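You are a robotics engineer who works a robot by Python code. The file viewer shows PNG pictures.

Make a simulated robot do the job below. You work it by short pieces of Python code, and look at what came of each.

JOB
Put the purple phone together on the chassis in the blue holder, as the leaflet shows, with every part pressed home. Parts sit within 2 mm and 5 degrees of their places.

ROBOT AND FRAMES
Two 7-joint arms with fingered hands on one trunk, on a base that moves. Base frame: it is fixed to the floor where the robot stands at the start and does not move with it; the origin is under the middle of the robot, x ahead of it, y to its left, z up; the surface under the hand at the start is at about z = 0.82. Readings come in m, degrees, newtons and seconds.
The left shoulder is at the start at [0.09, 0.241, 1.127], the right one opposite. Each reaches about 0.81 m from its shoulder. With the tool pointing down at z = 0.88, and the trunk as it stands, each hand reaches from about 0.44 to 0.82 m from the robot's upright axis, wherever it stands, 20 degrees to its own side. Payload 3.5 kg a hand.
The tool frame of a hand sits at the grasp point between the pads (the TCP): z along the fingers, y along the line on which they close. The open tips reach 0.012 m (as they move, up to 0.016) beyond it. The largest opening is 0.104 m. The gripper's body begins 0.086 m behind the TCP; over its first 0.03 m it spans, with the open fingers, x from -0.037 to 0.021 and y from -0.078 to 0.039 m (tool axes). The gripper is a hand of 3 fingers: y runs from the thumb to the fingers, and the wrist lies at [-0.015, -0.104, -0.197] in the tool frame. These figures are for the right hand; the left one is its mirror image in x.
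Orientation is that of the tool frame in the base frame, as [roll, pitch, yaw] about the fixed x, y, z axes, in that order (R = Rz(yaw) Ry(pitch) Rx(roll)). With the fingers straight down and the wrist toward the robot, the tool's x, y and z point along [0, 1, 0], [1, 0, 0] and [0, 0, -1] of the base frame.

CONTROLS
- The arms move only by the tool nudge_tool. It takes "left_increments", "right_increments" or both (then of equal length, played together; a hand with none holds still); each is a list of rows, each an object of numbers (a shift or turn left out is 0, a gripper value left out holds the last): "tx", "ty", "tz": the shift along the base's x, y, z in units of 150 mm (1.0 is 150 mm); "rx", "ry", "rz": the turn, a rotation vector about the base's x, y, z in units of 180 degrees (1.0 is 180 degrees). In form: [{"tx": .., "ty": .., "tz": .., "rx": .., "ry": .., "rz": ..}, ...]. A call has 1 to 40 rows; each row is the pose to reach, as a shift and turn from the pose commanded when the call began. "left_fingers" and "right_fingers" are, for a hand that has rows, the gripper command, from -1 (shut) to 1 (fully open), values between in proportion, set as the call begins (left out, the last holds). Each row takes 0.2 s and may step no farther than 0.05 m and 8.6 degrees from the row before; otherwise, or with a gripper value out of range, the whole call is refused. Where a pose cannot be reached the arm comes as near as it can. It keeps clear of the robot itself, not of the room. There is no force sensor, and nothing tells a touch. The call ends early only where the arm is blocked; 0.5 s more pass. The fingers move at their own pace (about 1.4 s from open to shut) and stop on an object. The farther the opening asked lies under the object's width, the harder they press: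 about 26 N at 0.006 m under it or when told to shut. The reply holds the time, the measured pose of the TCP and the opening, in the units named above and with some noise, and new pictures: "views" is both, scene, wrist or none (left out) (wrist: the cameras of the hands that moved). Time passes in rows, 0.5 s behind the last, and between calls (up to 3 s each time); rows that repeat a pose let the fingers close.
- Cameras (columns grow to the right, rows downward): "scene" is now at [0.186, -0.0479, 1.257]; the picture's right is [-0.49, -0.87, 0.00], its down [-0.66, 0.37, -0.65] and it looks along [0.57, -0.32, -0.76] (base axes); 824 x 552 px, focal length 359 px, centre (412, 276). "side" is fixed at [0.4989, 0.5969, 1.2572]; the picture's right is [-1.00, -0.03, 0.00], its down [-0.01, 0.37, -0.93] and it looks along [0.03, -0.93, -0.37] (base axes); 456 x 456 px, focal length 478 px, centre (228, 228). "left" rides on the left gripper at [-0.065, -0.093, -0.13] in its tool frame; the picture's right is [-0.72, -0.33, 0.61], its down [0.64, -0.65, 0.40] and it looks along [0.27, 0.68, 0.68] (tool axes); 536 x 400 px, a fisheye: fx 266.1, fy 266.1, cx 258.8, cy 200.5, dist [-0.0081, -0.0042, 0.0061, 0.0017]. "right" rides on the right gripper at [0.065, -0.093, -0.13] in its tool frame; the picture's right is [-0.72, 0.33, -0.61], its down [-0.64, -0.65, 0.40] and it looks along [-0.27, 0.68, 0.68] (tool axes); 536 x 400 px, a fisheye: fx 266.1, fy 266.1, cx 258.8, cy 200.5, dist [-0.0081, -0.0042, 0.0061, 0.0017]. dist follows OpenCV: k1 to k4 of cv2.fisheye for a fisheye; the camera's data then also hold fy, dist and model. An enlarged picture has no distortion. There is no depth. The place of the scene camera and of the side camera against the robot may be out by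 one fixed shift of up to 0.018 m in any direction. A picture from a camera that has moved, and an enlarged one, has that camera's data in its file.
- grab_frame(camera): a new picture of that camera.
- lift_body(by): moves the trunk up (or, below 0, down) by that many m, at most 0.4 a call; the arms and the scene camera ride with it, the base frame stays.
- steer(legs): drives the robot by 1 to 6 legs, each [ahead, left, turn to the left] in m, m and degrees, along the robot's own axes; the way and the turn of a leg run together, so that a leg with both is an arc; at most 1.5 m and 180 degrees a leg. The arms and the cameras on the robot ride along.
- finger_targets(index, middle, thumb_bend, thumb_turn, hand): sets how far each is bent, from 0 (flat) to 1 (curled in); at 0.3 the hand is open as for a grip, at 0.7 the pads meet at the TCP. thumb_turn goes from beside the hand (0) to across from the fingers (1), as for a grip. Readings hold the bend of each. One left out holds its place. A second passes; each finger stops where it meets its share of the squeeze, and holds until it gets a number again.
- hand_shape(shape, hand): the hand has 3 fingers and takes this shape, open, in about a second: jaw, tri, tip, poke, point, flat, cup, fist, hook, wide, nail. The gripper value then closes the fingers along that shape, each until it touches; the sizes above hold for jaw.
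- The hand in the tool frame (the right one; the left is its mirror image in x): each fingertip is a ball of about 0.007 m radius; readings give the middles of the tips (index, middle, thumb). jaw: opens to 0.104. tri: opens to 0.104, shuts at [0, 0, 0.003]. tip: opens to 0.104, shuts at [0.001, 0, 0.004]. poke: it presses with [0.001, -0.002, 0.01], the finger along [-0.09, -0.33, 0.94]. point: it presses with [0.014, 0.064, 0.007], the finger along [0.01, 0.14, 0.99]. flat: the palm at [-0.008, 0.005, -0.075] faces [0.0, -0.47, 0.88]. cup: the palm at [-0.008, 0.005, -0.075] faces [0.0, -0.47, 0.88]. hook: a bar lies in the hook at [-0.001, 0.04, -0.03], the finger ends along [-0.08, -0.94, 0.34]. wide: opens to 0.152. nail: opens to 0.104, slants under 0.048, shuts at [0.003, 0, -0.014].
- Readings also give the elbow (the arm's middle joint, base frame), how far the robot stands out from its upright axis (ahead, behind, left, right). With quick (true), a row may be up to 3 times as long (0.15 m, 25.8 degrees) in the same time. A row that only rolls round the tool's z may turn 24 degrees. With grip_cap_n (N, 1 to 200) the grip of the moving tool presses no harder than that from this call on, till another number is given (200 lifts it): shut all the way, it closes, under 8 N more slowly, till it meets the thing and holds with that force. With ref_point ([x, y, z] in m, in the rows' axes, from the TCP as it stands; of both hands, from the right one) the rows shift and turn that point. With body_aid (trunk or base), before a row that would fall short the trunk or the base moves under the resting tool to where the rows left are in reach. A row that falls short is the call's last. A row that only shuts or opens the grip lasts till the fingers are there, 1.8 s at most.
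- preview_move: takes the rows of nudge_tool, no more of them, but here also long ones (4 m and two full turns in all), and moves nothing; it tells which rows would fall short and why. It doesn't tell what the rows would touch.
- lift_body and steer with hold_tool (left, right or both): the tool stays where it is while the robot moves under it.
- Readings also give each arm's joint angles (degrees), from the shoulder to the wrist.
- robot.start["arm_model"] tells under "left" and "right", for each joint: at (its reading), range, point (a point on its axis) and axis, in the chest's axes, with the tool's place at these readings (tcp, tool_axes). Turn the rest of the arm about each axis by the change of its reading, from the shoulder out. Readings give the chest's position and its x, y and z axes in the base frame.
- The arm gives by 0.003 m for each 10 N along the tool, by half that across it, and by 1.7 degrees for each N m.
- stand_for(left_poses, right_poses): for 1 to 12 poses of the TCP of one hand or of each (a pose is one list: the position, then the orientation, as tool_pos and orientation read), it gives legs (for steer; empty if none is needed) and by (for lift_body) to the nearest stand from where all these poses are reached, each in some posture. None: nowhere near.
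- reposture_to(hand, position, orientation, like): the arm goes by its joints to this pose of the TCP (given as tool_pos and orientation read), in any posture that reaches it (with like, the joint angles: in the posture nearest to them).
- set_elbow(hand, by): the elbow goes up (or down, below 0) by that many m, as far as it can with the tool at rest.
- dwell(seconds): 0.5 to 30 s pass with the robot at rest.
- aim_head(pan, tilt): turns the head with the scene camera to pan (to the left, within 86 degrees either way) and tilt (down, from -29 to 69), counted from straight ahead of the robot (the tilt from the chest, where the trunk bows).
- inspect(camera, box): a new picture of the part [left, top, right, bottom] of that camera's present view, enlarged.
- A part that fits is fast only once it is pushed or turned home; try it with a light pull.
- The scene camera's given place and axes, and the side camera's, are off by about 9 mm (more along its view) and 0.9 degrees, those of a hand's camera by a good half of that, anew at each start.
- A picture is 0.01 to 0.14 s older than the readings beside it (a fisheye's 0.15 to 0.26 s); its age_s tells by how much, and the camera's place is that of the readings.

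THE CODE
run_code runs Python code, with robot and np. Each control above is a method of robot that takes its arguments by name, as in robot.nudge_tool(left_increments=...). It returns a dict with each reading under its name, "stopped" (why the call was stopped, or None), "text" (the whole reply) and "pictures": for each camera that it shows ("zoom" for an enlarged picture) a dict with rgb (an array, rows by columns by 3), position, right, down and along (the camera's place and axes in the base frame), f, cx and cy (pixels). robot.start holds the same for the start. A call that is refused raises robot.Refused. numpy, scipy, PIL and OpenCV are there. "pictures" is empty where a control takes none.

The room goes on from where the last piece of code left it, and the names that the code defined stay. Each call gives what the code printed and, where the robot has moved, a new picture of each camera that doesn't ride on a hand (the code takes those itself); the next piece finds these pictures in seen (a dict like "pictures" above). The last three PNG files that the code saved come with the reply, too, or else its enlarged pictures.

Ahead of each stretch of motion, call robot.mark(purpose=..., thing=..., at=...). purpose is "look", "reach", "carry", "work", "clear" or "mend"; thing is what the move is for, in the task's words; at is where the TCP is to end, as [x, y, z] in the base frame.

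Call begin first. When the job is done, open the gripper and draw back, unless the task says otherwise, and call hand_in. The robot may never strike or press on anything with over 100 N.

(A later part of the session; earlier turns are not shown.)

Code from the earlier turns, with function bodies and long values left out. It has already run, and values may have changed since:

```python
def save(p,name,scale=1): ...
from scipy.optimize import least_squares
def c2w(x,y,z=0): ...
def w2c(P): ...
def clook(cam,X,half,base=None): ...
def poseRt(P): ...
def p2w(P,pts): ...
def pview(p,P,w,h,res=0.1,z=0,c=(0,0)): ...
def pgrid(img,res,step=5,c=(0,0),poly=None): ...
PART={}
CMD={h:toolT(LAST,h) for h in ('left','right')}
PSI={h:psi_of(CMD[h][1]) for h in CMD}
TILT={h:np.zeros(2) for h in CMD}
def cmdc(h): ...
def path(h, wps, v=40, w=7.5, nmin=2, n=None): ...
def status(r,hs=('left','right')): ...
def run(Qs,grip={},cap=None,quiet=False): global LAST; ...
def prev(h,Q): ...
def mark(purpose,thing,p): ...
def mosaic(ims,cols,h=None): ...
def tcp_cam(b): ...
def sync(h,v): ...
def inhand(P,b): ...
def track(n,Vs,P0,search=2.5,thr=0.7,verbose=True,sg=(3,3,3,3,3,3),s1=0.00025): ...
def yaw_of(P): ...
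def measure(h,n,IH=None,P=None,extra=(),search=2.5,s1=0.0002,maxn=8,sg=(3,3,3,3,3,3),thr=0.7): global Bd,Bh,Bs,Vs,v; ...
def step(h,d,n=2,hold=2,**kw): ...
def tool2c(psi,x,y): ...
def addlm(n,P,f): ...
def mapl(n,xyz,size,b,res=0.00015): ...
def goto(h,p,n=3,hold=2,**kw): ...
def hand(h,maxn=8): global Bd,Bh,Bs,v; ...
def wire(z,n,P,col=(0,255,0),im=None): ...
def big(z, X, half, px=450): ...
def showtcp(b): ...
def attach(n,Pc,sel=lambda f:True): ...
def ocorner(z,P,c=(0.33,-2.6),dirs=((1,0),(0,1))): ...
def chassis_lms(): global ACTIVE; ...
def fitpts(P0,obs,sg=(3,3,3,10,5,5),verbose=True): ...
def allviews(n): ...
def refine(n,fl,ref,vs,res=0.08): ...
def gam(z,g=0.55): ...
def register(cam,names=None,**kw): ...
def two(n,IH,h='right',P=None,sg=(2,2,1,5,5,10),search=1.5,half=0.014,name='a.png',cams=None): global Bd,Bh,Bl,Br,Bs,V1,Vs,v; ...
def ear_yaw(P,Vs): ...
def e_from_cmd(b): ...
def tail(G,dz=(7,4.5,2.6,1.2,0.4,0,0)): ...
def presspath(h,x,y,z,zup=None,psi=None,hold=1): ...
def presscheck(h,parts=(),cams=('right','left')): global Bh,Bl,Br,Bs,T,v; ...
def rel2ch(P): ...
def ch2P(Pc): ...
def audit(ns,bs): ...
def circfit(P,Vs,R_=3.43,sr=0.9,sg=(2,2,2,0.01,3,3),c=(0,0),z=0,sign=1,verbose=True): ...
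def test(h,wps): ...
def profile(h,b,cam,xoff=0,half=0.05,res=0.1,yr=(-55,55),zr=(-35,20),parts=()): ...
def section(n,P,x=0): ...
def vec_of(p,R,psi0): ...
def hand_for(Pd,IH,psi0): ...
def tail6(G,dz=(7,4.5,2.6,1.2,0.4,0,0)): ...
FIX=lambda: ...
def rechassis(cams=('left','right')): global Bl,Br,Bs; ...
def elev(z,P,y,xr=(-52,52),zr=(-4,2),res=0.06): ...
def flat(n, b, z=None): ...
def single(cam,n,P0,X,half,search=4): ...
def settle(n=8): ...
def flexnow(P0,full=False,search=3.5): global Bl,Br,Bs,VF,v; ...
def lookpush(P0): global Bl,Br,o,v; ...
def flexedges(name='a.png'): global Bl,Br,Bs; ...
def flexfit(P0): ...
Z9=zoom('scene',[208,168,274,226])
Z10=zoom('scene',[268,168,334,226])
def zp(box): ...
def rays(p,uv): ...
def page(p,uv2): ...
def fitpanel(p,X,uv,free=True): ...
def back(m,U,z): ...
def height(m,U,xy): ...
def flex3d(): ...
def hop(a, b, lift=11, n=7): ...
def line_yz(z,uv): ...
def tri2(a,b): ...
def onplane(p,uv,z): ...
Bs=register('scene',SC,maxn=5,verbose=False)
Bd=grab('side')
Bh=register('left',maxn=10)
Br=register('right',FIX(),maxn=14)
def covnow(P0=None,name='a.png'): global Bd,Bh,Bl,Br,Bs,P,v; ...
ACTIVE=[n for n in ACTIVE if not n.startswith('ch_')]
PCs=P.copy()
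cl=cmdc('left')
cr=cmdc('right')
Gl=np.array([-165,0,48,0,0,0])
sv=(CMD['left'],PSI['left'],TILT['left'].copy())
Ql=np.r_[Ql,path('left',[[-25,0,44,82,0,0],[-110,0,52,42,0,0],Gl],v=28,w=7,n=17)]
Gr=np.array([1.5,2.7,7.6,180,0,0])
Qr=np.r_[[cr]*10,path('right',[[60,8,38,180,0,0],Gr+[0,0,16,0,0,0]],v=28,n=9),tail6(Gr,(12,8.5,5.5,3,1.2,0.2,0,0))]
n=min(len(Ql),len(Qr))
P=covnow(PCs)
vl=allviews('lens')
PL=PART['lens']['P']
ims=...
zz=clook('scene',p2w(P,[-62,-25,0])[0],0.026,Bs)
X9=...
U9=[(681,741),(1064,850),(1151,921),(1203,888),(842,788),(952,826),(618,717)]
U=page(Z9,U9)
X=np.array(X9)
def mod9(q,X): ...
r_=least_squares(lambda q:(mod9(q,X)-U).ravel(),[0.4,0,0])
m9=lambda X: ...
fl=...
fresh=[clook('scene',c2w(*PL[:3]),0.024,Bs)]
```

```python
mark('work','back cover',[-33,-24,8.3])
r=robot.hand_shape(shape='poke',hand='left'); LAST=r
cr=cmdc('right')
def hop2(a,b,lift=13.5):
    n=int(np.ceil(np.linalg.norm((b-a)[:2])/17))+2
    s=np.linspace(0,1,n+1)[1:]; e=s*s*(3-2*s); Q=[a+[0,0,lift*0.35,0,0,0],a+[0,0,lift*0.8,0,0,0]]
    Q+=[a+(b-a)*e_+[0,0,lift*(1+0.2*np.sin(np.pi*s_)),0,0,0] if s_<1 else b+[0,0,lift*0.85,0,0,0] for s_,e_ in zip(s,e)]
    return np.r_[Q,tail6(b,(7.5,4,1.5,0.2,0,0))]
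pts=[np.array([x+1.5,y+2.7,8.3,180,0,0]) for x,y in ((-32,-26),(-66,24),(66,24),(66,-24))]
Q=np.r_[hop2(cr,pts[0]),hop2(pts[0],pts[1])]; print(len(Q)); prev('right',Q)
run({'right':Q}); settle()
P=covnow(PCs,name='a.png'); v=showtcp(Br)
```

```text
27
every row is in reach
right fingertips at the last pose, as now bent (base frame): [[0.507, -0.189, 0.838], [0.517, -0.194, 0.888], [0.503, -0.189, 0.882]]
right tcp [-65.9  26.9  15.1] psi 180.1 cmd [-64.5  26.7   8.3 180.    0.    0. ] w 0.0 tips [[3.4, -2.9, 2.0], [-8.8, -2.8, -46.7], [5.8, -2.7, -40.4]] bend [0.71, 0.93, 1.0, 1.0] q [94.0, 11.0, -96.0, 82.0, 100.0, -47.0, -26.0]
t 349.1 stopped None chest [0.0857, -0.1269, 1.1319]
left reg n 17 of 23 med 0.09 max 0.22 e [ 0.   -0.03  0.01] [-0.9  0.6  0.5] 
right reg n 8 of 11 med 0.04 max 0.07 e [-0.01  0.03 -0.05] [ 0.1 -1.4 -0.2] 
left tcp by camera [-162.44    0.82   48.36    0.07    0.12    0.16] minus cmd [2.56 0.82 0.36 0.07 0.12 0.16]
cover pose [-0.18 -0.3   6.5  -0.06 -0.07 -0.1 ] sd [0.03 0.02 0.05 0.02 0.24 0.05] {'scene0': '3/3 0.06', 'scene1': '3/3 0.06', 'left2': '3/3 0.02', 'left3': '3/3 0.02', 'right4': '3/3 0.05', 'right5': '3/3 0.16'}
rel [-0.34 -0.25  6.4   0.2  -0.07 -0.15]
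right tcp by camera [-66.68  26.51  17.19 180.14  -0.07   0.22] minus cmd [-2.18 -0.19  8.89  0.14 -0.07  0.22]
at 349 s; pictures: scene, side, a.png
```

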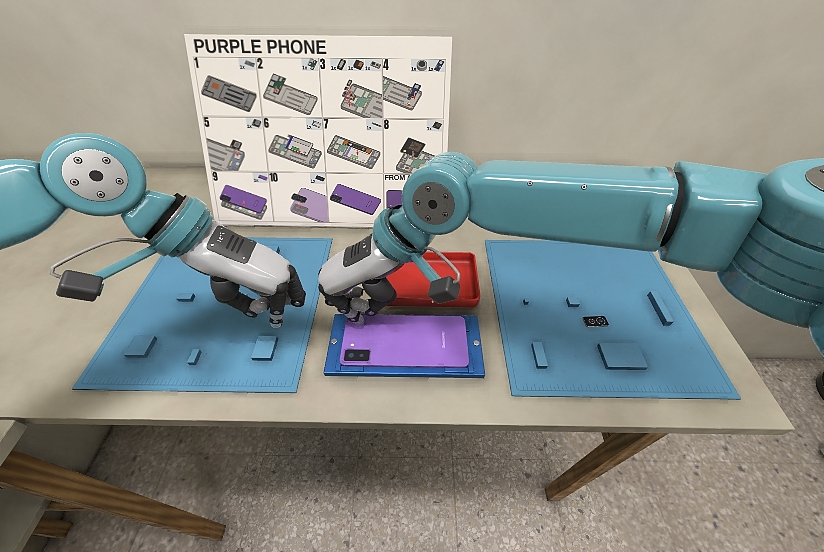

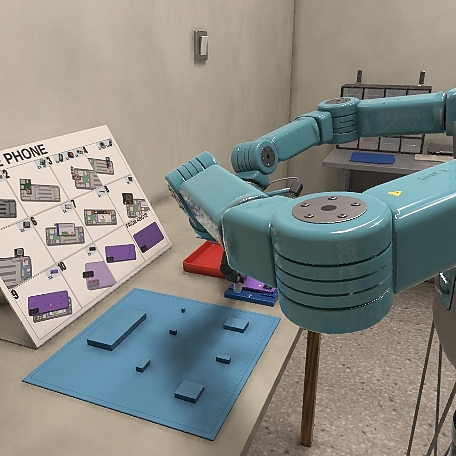

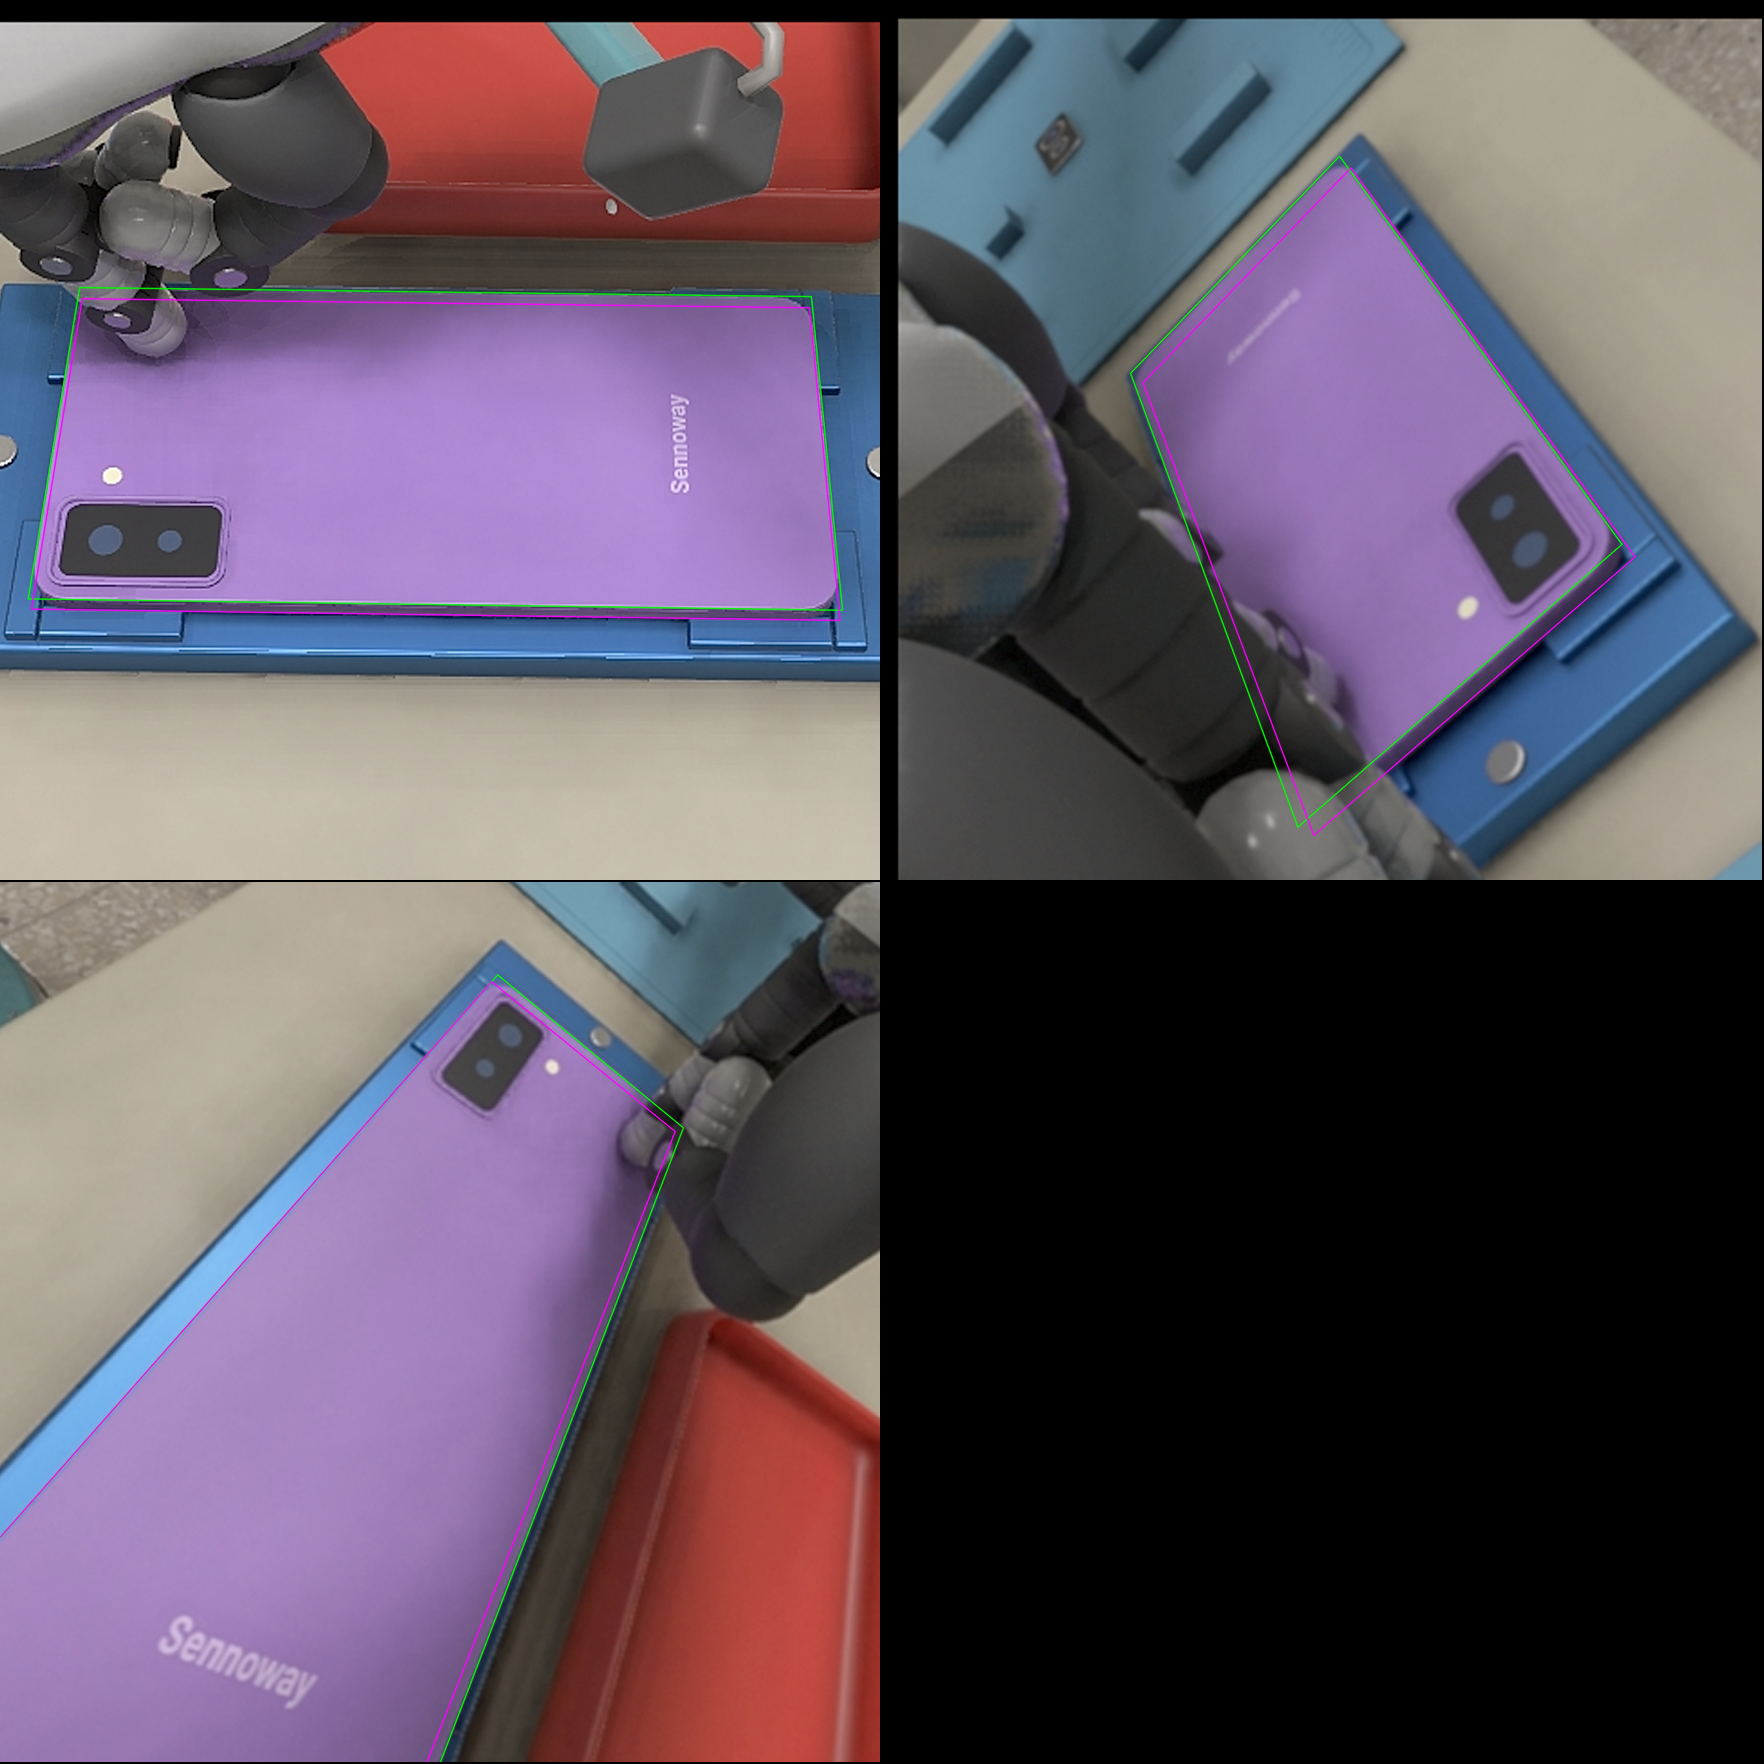

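```python
cr=cmdc('right'); mark('work','back cover',pts[3])
Q=np.r_[hop2(cr,pts[2]),hop2(pts[2],pts[3])]; print(len(Q)); prev('right',Q)
run({'right':Q}); settle()
P=covnow(PCs,name='a.png'); v=showtcp(Br)
# the way to the lens cover
cr=cmdc('right'); GL=np.array([273.8,39.5,32,4,0,0])
Qx=np.r_[[cr+[0,0,d,0,0,0] for d in (5,13)]]
sv=(CMD['right'],PSI['right'],TILT['right'].copy()); sync('right',Qx[-1])
Qx=np.r_[Qx,path('right',[[95,-14,40,162,0,0],[205,18,48,80,0,0],GL],v=30,w=8.3)]
CMD['right'],PSI['right'],TILT['right']=sv
print(len(Qx),np.abs(np.diff(Qx,axis=0)).max(0).round(1)); prev('right',Qx)
```

```text
31
every row is in reach
right fingertips at the last pose, as now bent (base frame): [[0.415, -0.297, 0.839], [0.427, -0.302, 0.888], [0.412, -0.297, 0.882]]
right tcp [ 66.1 -21.   16. ] psi 180.1 cmd [ 67.5 -21.3   8.3 180.    0.    0. ] w 0.0 tips [[3.4, -2.9, 2.0], [-8.8, -2.8, -46.7], [5.8, -2.7, -40.4]] bend [0.71, 0.93, 1.0, 1.0] q [95.0, 38.0, -98.0, 109.0, 96.0, -46.0, -25.0]
t 355.5 stopped None chest [0.0849, -0.1277, 1.1318]
left reg n 12 of 23 med 0.07 max 0.18 e [ 0.   -0.03  0.01] [-1.   0.5  0.5] 
right reg n 12 of 14 med 0.05 max 0.11 e [-0.02  0.1   0.03] [ 0.3 -0.3  0.4] 
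left tcp by camera [-162.64    0.68   48.41    0.07    0.13    0.15] minus cmd [2.36 0.68 0.41 0.07 0.13 0.15]
cover pose [-0.04 -0.26  6.45 -0.08  0.06  0.07] sd [0.04 0.03 0.05 0.03 0.23 0.05] {'scene0': '3/3 0.04', 'scene1': '0/0 0.00', 'left2': '3/3 0.02', 'left3': '3/3 0.02', 'right4': '3/3 0.02', 'right5': '0/0 0.00'}
rel [-0.21 -0.22  6.35  0.18  0.05  0.02]
right tcp by camera [ 66.15 -21.75  17.16 180.13  -0.14   0.24] minus cmd [-1.35 -0.45  8.86  0.13 -0.14  0.24]
26 [12.   3.3  8.1  8.   0.   0. ]
every row is in reach
right fingertips at the last pose, as now bent (base frame): [[0.409, -0.509, 0.863], [0.397, -0.505, 0.912], [0.412, -0.509, 0.906]]
at 356 s; pictures: scene, side, a.png
```

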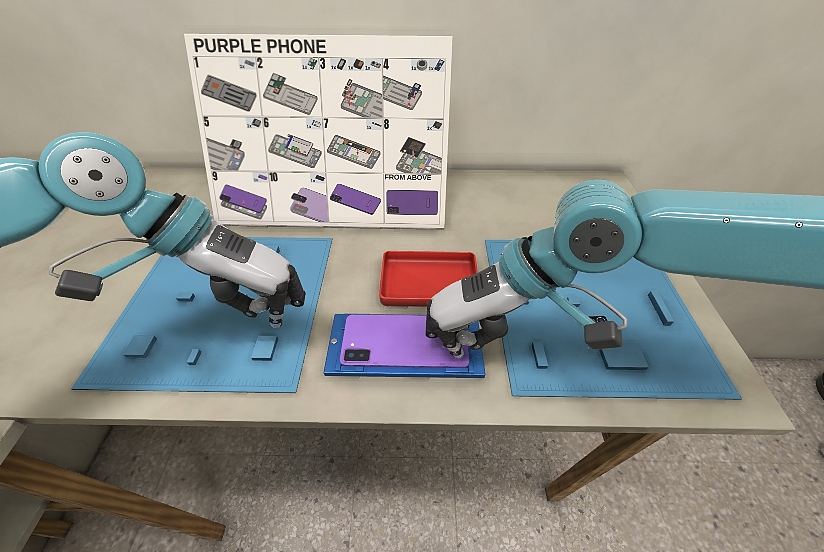

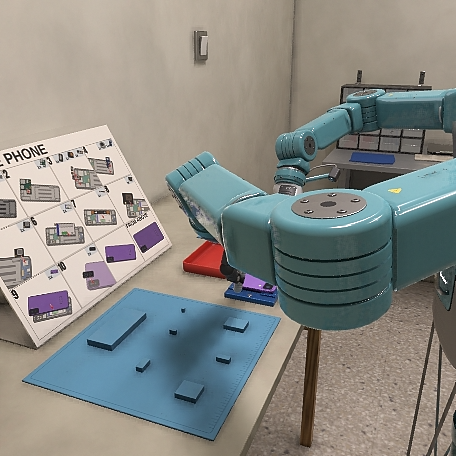

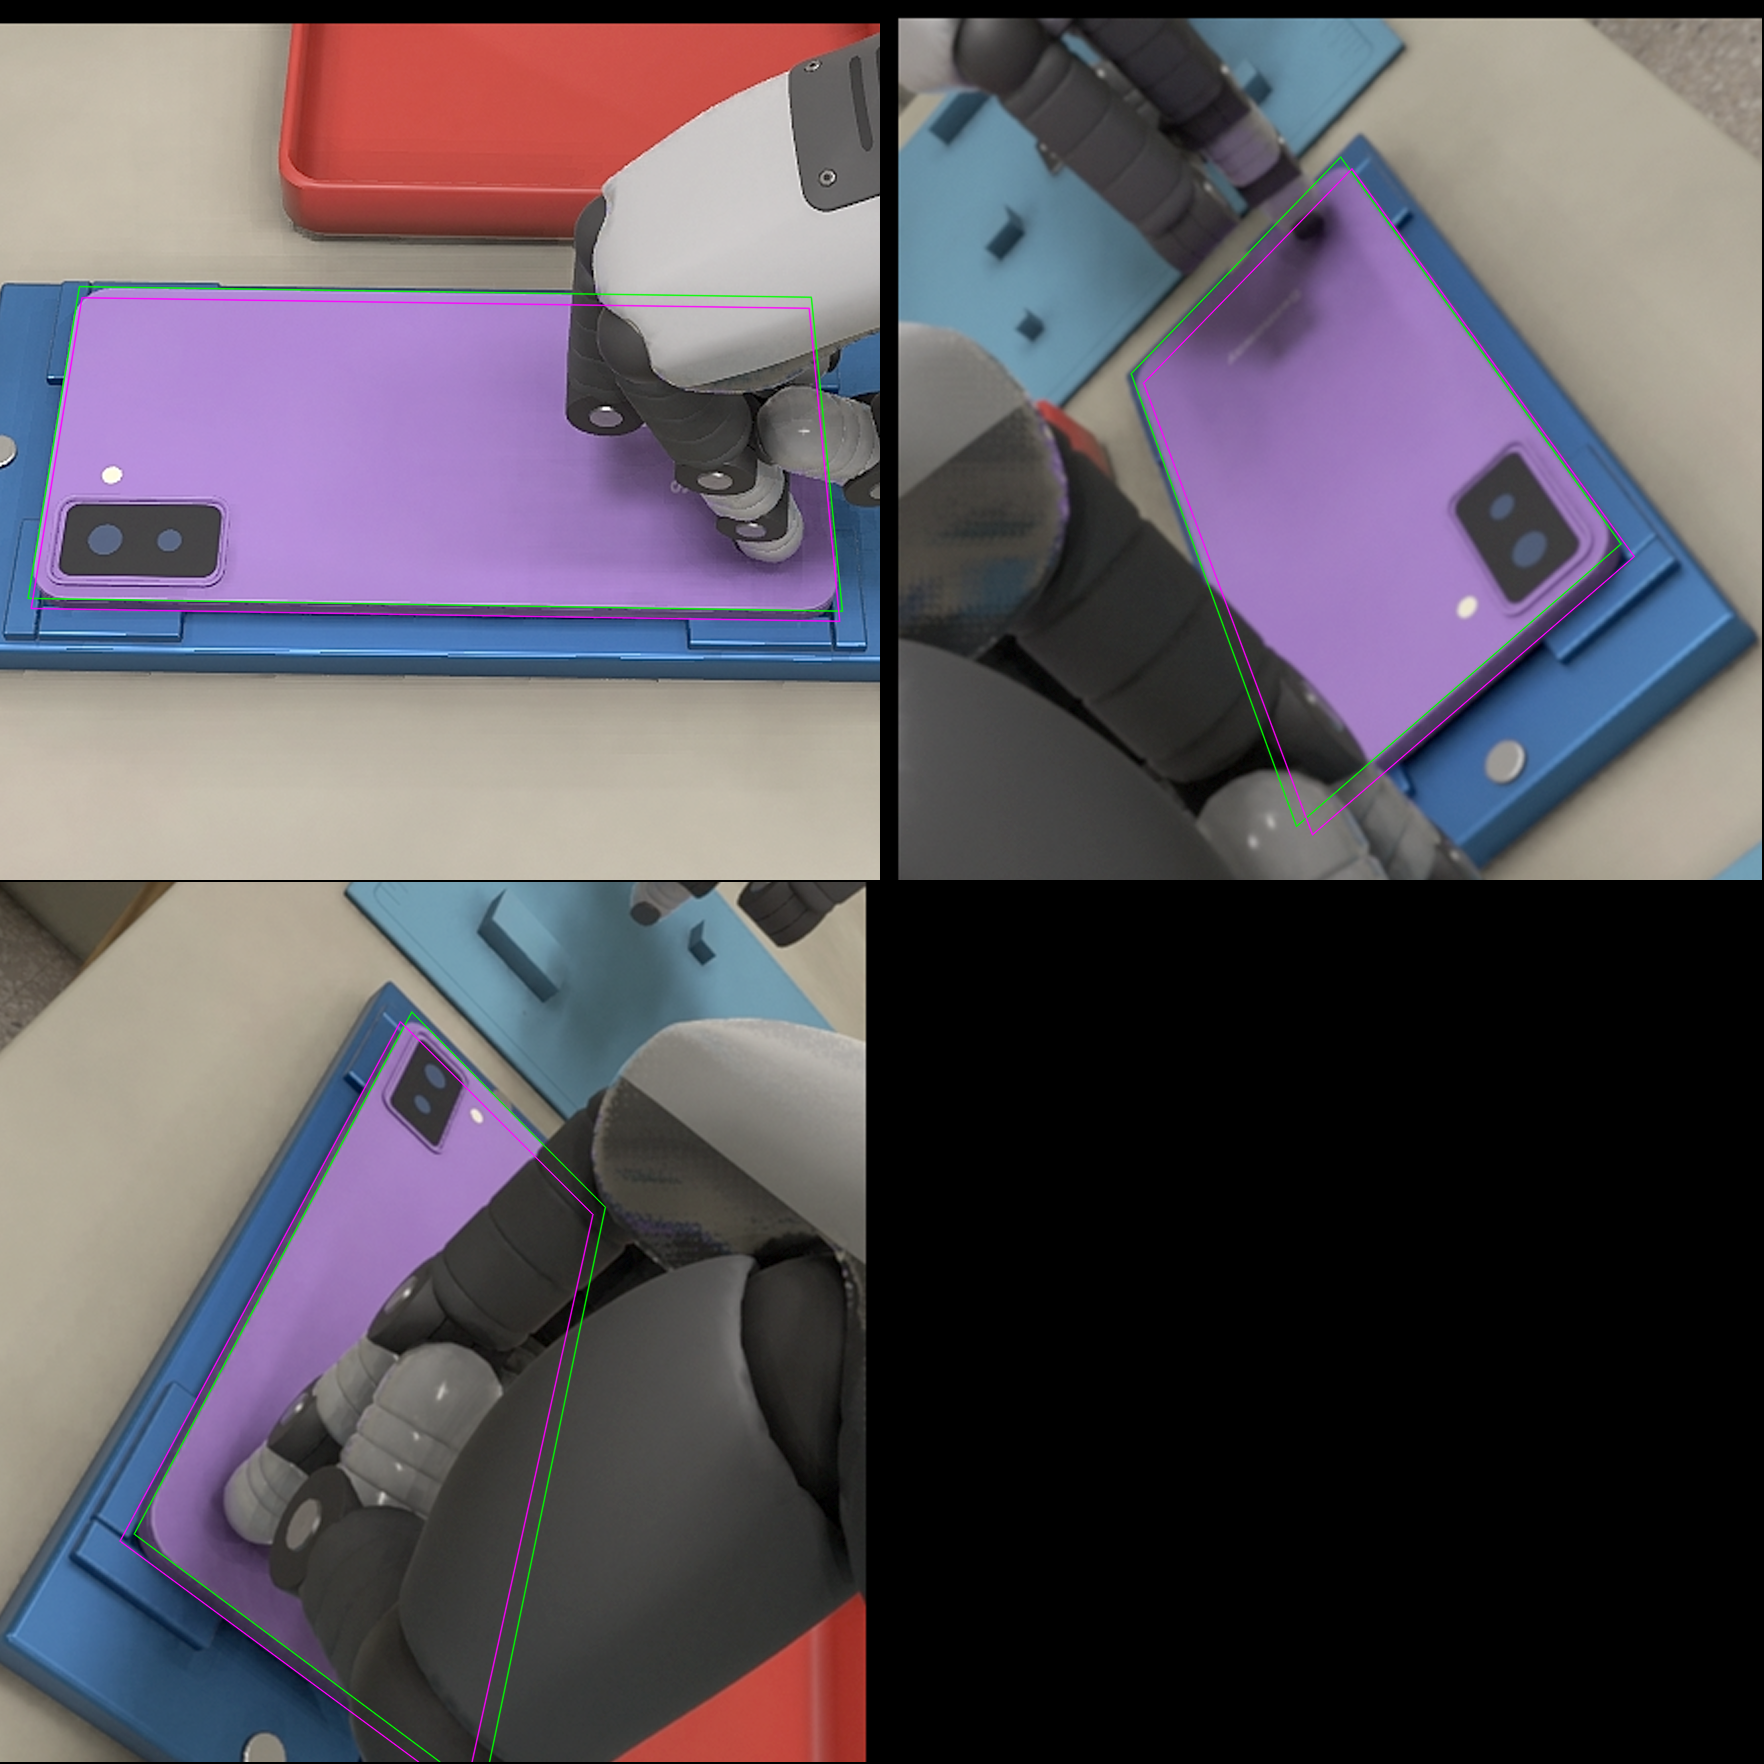

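```python
mark('reach','lens cover',[273.8,39.5,-14.5])
run({'right':Qx})
r=robot.hand_shape(shape='nail',hand='right'); LAST=r
run({'right':np.r_[path('right',[[273.8,39.5,8,4,0,0]],n=5),tail6(np.array([273.8,39.5,-3,4,0,0]),(7,4,2,0.7,0,0,0))]},{'right':35},cap=200); settle()
PL=PART['lens']['P']
P=measure('right','lens',P=PL,search=1.5,sg=(2,2,1,1,0.1,0.1),maxn=10)
tp,tR=tcp_cam(Bh); print('lens centre in tool',((c2w(*P[:3])-tp)@tR*1000).round(2))
X=c2w(P[0],P[1],0); save(mosaic([wire(gam(big(clook(b['cam'],X,0.035,b),X,0.035,600),0.7),'lens',P) for b in (Bs,Bh,Bd)],3),'a.png')
```

```text
right tcp [274.2  40.6  32.7] psi 4.3 cmd [273.8  39.5  32.    4.    0.    0. ] w 0.0 tips [[2.5, 0.1, 3.3], [-8.8, -2.8, -46.7], [5.8, -2.7, -40.4]] bend [0.71, 0.93, 1.0, 1.0] q [106.0, 35.0, -108.0, 104.0, 74.0, -107.0, 155.0]
t 361.1 stopped None chest [0.0851, -0.127, 1.1312]
right tcp [273.3  40.   -2.8] psi 4.4 cmd [273.8  39.5  -3.    4.    0.    0. ] w 34.8 tips [[2.6, 23.5, -14.4], [-9.1, -3.6, -47.3], [2.0, -24.7, -14.7]] bend [0.69, 0.93, 0.48, 1.0] q [105.0, 33.0, -114.0, 102.0, 73.0, -101.0, 157.0]
t 364.6 stopped None chest [0.0856, -0.1266, 1.1341]
right NOT registered ['matS10']
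right reg n 4 of 6 med 0.01 max 0.02 e [-0.02  0.09  0.01] [ 1.1 -0.7  1.2] WEAK
right tcp by camera [274.3   38.08  -1.07   4.46   0.32   0.12] minus cmd [ 0.5  -1.42  1.93  0.46  0.32  0.12]
lens pose [273.72  42.09  -7.1  183.93  -0.    -0.01] sd [0.03 0.02 0.05 0.16 0.1  0.09] {'scene0': '7/7 0.04', 'right1': '8/8 0.04', 'side2': '0/0 0.00'}
lens centre in tool [ 4.02 -0.25  6.05]
at 365 s; pictures: scene, side, a.png
```

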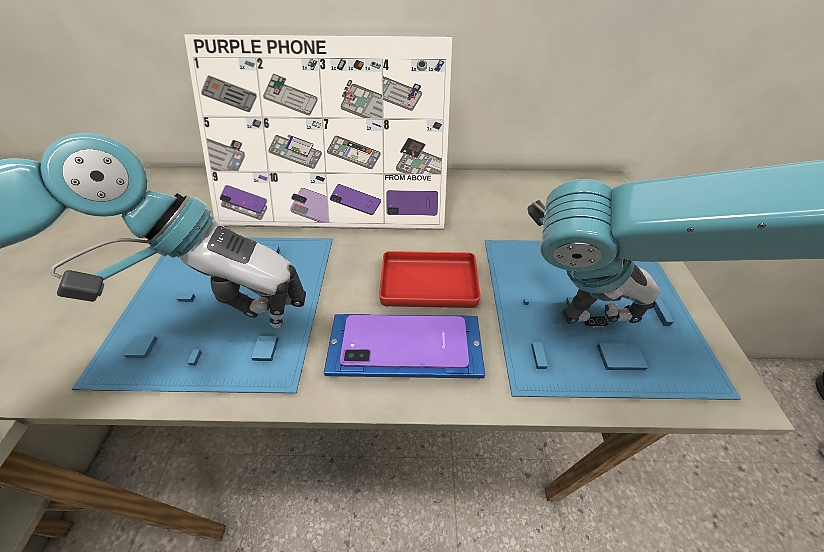

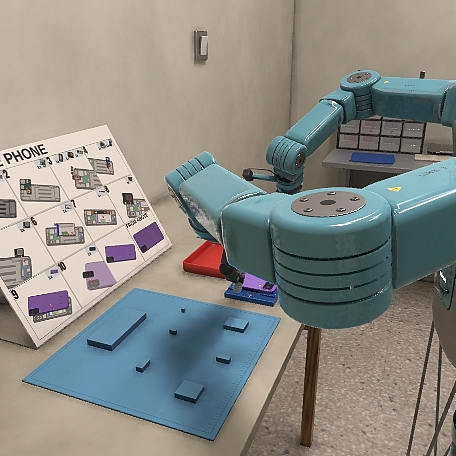

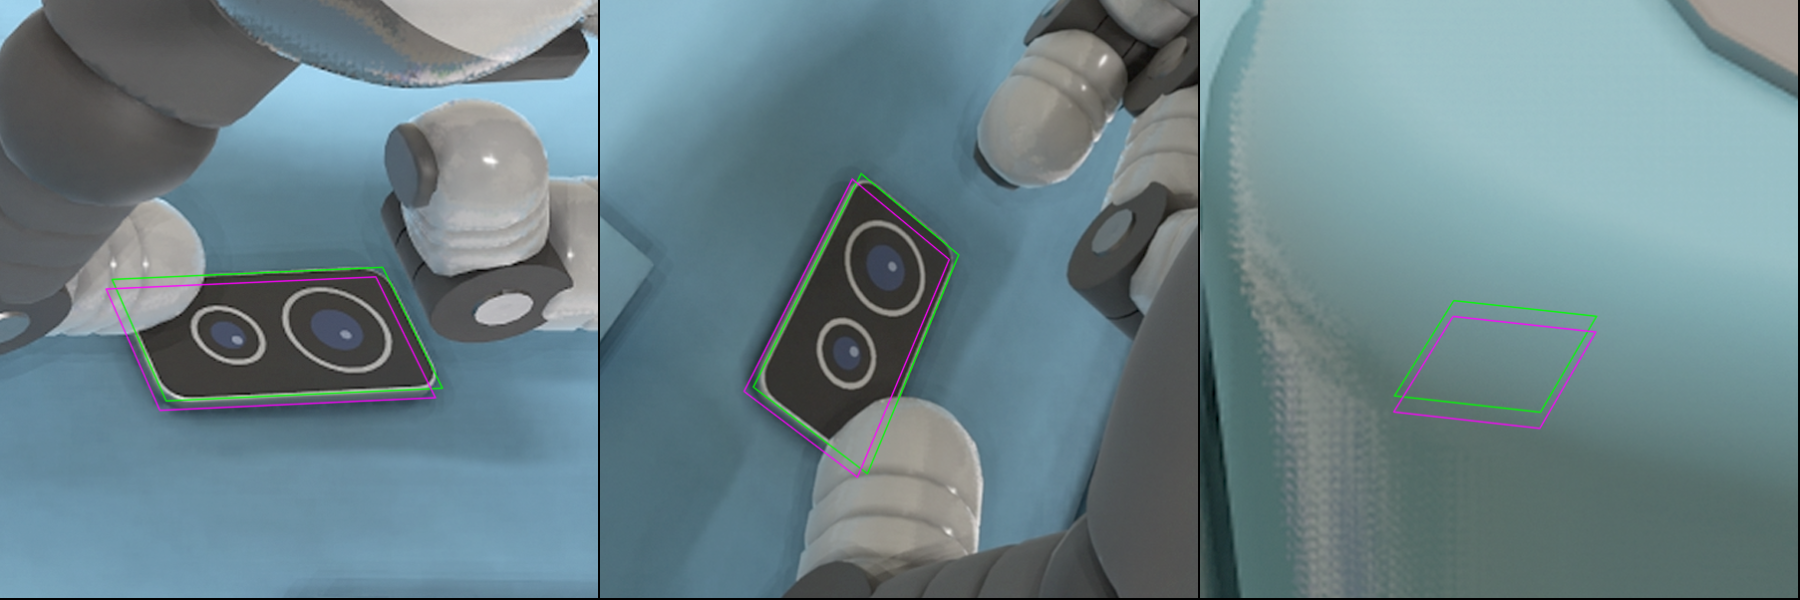

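```python
cr=cmdc('right'); G=cr+np.array([-0.1,1.6,-14.4,-0.45,-0.3,-0.1])
run({'right':np.r_[path('right',[G+[0,0,5,0,0,0]],n=4),tail6(G,(3,1.5,0.5,0,0,0))]}); settle()
P=measure('right','lens',P=P,search=1.5,sg=(2,2,1,1,0.1,0.1),maxn=10)
tp,tR=tcp_cam(Bh); print('lens centre in tool',((c2w(*P[:3])-tp)@tR*1000).round(2))
X=c2w(P[0],P[1],-5); save(mosaic([wire(gam(big(clook(b['cam'],X,0.03,b),X,0.03,700),0.7),'lens',P) for b in (Bs,Bh)],3),'a.png')
```

```text
right tcp [273.9  40.6 -16.2] psi 3.9 cmd [273.7  41.1 -17.4   3.6  -0.3  -0.1] w 34.9 tips [[2.6, 23.5, -14.4], [-9.1, -3.6, -47.3], [2.0, -24.7, -14.7]] bend [0.69, 0.93, 0.48, 1.0] q [103.0, 32.0, -115.0, 100.0, 72.0, -100.0, 157.0]
t 366.8 stopped None chest [0.0856, -0.1265, 1.1341]
right NOT registered []
right reg n 5 of 5 med 0.03 max 0.05 e [-0.02  0.11  0.13] [ 2.  -0.5  0.8] 
right tcp by camera [274.45  39.18 -15.19   3.92  -0.2    0.03] minus cmd [ 0.75 -1.92  2.21  0.37  0.1   0.13]
lens pose [273.67  42.07  -7.05 183.97  -0.    -0.01] sd [0.04 0.02 0.04 0.17 0.1  0.09] {'scene0': '6/6 0.03', 'right1': '8/8 0.02', 'side2': '0/0 0.00'}
lens centre in tool [ 2.91 -0.59 -8.15]
at 367 s; pictures: scene, side, a.png
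```

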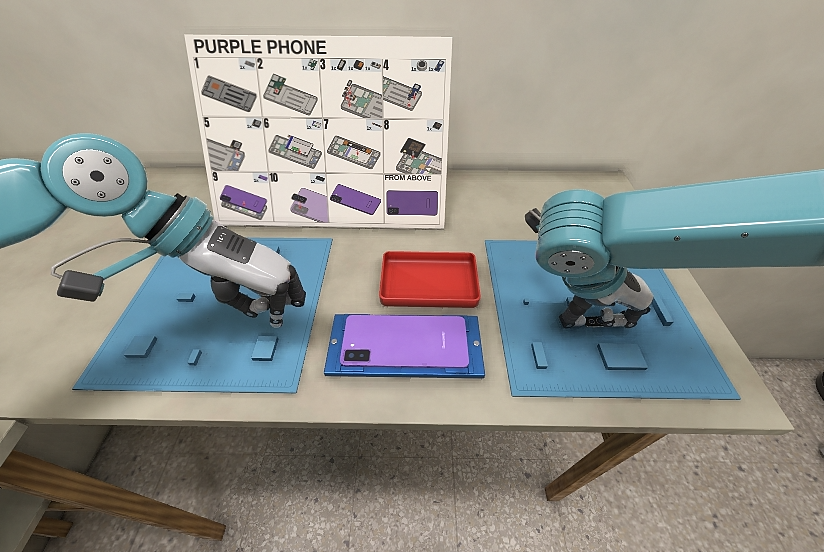

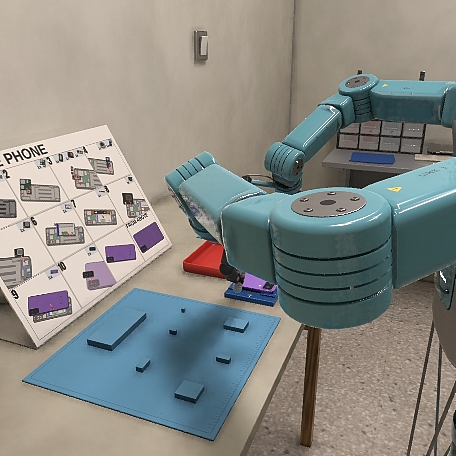

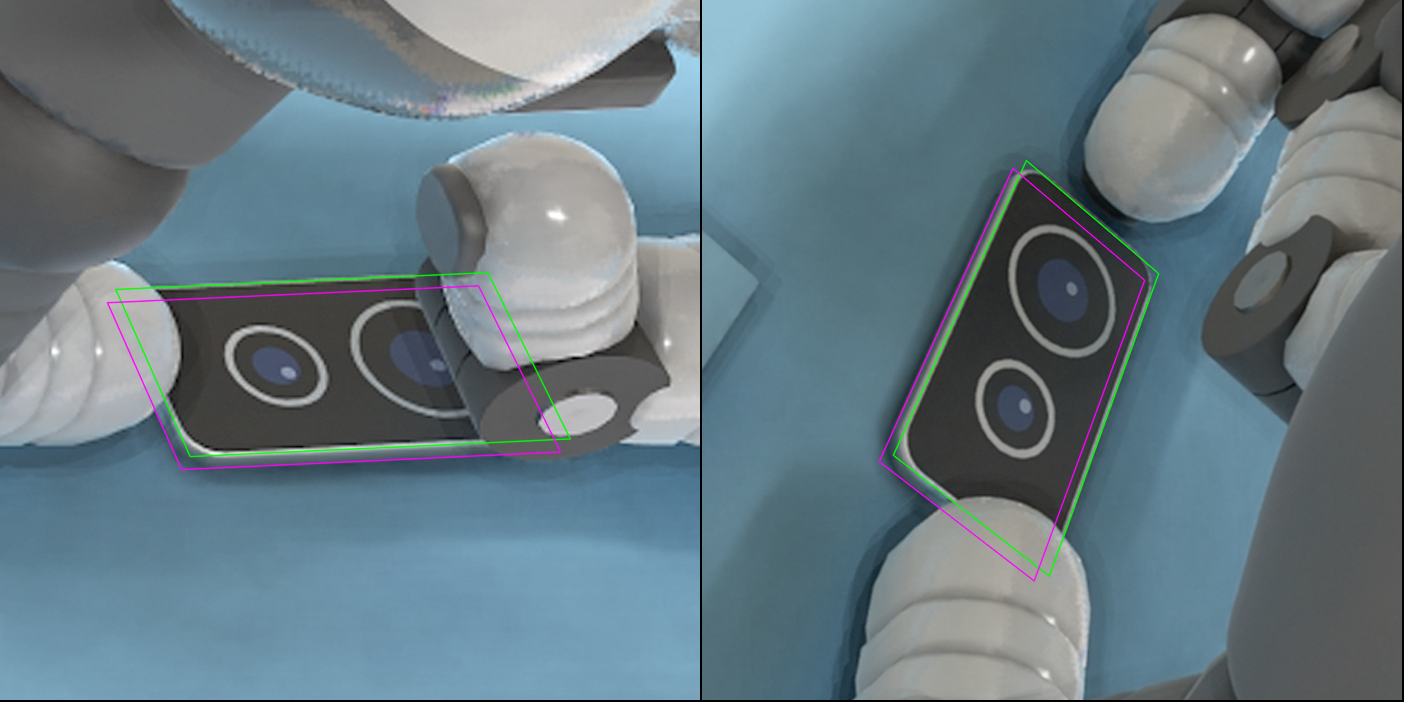

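```python
r=step('right',[0,0,-0.3],n=1,hold=4,grip={'right':0},cap=4.5); status(r,['right']); settle()
if 'lens' in ACTIVE: ACTIVE.remove('lens')
P=measure('right','lens',P=P,search=2,sg=(2,2,1,3,3,3),maxn=10)
tp,tR=tcp_cam(Bh); print('lens centre in tool',((c2w(*P[:3])-tp)@tR*1000).round(2)); IH=inhand(P,Bh); PLg=P.copy()
X=c2w(P[0],P[1],-5); save(mosaic([wire(gam(big(clook(b['cam'],X,0.03,b),X,0.03,700),0.7),'lens',P) for b in (Bs,Bh)],3),'a.png')
# the cover as it lies now
Bl=register('left',maxn=14)
V_=[clook(b['cam'],p2w(PCs,[c[0],c[1],0])[0],0.022,b) for b in (Bs,Bl) for c in ((-63,-18),(52,0))]
PCv,ob=track('cover',V_,PCs,search=1.5,sg=(2,2,1,1,0.05,0.3))
zz=clook('scene',p2w(PCv,[-62,-25,0])[0],0.024,Bs); zl_=clook('left',p2w(PCv,[-62,-25,0])[0],0.024,Bl)
save(mosaic([pgrid(gam(dict(rgb=pview(z_,PCv,44,28,0.05,c=(-61.6,-25.3))),0.7)['rgb'],0.05,2,c=(-61.6,-25.3)) for z_ in (zz,zl_)],2),'b.png')
```

```text
right tcp [274.   40.9 -16. ] psi 3.9 cmd [273.7  41.1 -17.7   3.6  -0.3  -0.1] w 28.3 tips [[1.4, 21.3, -14.3], [-9.5, -3.2, -54.6], [1.8, -23.3, -14.2]] bend [0.71, 0.98, 0.5, 1.0] q [103.0, 32.0, -115.0, 100.0, 72.0, -100.0, 157.0]
t 368.4 stopped None chest [0.0855, -0.1264, 1.1341]
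right NOT registered []
right reg n 4 of 4 med 0.02 max 0.03 e [-0.04  0.12  0.05] [ 1.9 -0.7  0.9] WEAK
right tcp by camera [274.75  39.54 -14.85   3.98  -0.18   0.07] minus cmd [ 1.05 -1.56  2.85  0.43  0.12  0.17]
lens pose [273.    42.04  -7.04 183.88  -0.15   0.17] sd [0.04 0.03 0.05 0.21 0.63 0.3 ] {'scene0': '4/4 0.03', 'right1': '7/7 0.02', 'side2': '0/0 0.00'}
lens centre in tool [ 2.59 -1.59 -7.81]
left NOT registered ['matS4', 'matL_fr']
left reg n 11 of 14 med 0.05 max 0.10 e [ 0.02 -0.06 -0.04] [-2.5 -0.5  1.3] 
cover pose [-0.1  -0.18  6.45 -0.06 -0.05 -0.05] sd [0.03 0.03 0.04 0.03 0.05 0.04] {'scene0': '3/3 0.01', 'scene1': '3/3 0.03', 'left2': '3/3 0.02', 'left3': '3/3 0.02'}
at 368 s; pictures: scene, side, a.png, b.png
```

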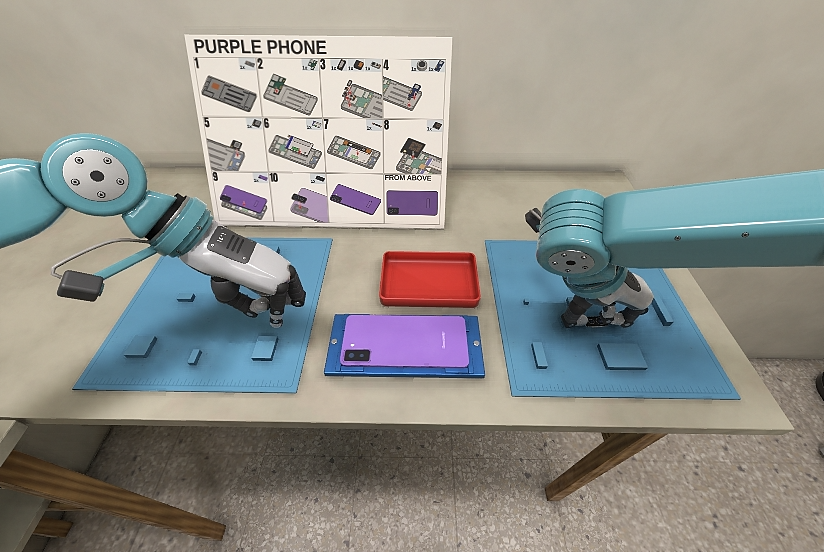

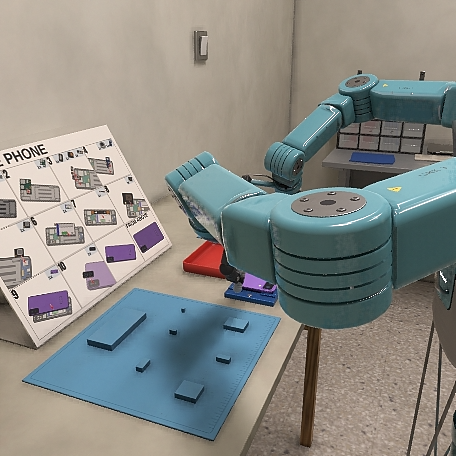

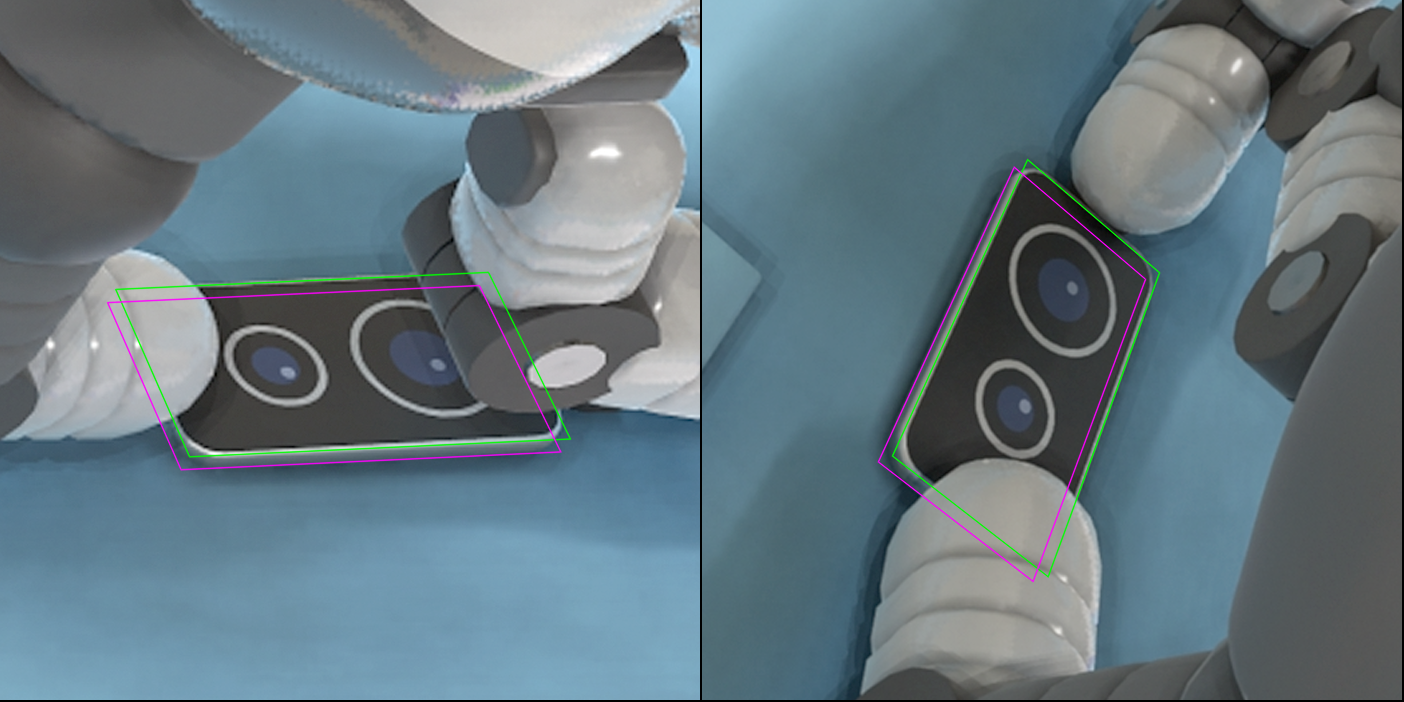

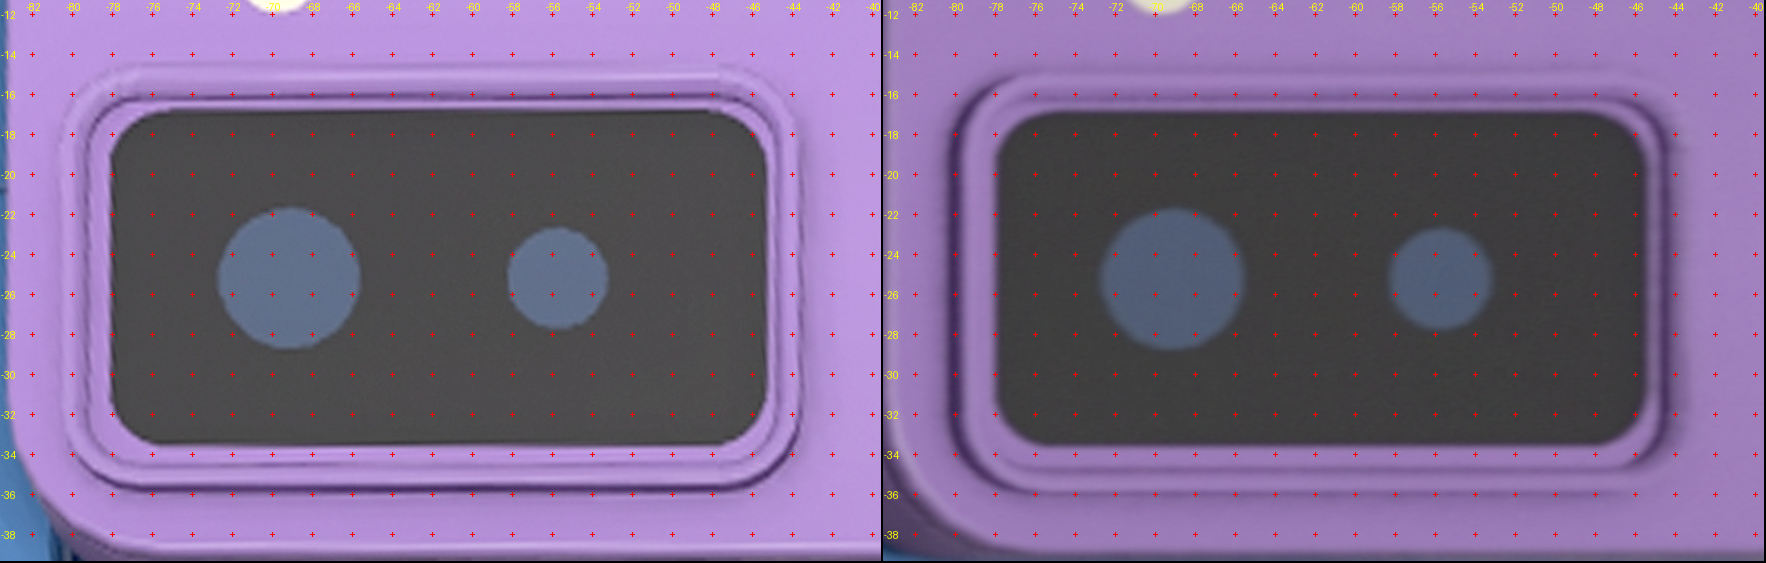

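```python
def lens_target(dz=0):
    X=w2c(p2w(PCv,[-61.7,-25.15,2.0+dz])[0]); return np.r_[X,PCv[3],0,0]
Pd=lens_target(9); H=hand_for(Pd,IH,180); print(Pd.round(2),H.round(2))
cr=cmdc('right'); cl=cmdc('left'); G=H-np.array([-0.8,0,1.5,0.3,0,0]); G[4:]=0
Q=np.r_[[cr+[0,0,d,0,0,0] for d in (1.5,5,11,19)]]
sv=(CMD['right'],PSI['right'],TILT['right'].copy()); sync('right',Q[-1])
Q=np.r_[Q,path('right',[[258,35,24,22,0,0],[140,5,38,100,0,0],[-20,-20,30,168,0,0],G+[0,0,7,0,0,0]],v=30,w=7.5,n=27),tail6(G,(4.5,2.6,1.2,0.4,0,0,0))]
CMD['right'],PSI['right'],TILT['right']=sv
print(len(Q),np.abs(np.diff(Q,axis=0)).max(0).round(1)); prev('right',Q)
Ql=np.r_[[cl]*18,path('left',[[-185,-8,46,0,0,0]],n=8)]
mark('carry','lens cover',G)
run({'right':Q,'left':Ql}); settle()
def lensnow(P0=None,sg=(2,2,1.5,3,6,3),search=2):
    global P,PCv
    P=two('lens',IH,'right',P=P0,sg=sg,search=search,half=0.028,cams=('scene','right','left'))
    V_=[clook(b['cam'],p2w(PCv,[c[0],c[1],0])[0],0.022,b) for b in (Bs,Bl,Br) for c in ((-63,-18),(52,0)) if not (b is Br and c[0]>0)]
    Pq,ob=track('cover',V_,PCv,search=1.2,sg=(1,1,0.3,0.3,0.02,0.1),thr=0.85)
    R,t=poseRt(Pq); a=(c2w(*P[:3])-t)@R*1000; print('lens in cover frame, off seat',(a-[-61.7,-25.15,2.0]).round(2),'yaw %.2f'%((P[3]-Pq[3]+180)%360-180),'tilt',P[4:].round(2)); return P
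P=lensnow()
```

```text
[-61.83 -25.26  17.43  -0.06   0.     0.  ] [-63.39 -22.63   9.62 180.03   0.32  -0.25]
38 [23.   2.8  8.6  7.1  0.1  0. ]
every row is in reach
right fingertips at the last pose, as now bent (base frame): [[0.468, -0.153, 0.855], [0.47, -0.179, 0.896], [0.452, -0.194, 0.856]]
right tcp [-61.  -22.2   7.7] psi 179.9 cmd [-62.6 -22.6   8.1 179.7   0.    0. ] w 27.8 tips [[1.4, 21.3, -14.3], [-8.9, -4.3, -55.8], [1.8, -23.3, -14.2]] bend [0.71, 0.99, 0.5, 1.0] q [108.0, 11.0, -116.0, 95.0, 105.0, -29.0, -14.0]
left tcp [-181.6   -7.8   44.9] psi 0.1 cmd [-185.   -8.   46.    0.    0.    0.] w 0.2 tips [[-1.7, -0.8, 3.4], [8.7, -4.5, -46.5], [-6.1, -3.0, -40.5]] bend [0.71, 0.93, 1.0, 1.0] q [89.0, 60.0, -84.0, 107.0, 111.0, -62.0, -52.0]
t 376.1 stopped None chest [0.0865, -0.126, 1.1308]
right tcp by camera [-62.1  -22.46   8.87 179.93  -0.27  -0.26] minus cmd [ 0.49  0.16  0.75  0.19 -0.27 -0.26]
predicted [-60.55 -25.02  16.7   -0.17  -0.59  -0.01]
lens pose [-60.16 -25.21  16.53  -0.51   1.68  -0.02] sd [0.03 0.03 0.04 0.19 0.63 0.31] {'scene0': '8/8 0.05', 'right1': '7/7 0.04', 'left2': '3/3 0.06'}
no match
lens in cover frame, off seat [1.67 0.05 8.1 ] yaw -0.45 tilt [ 1.68 -0.02]
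at 376 s; pictures: scene, side, a.png
```

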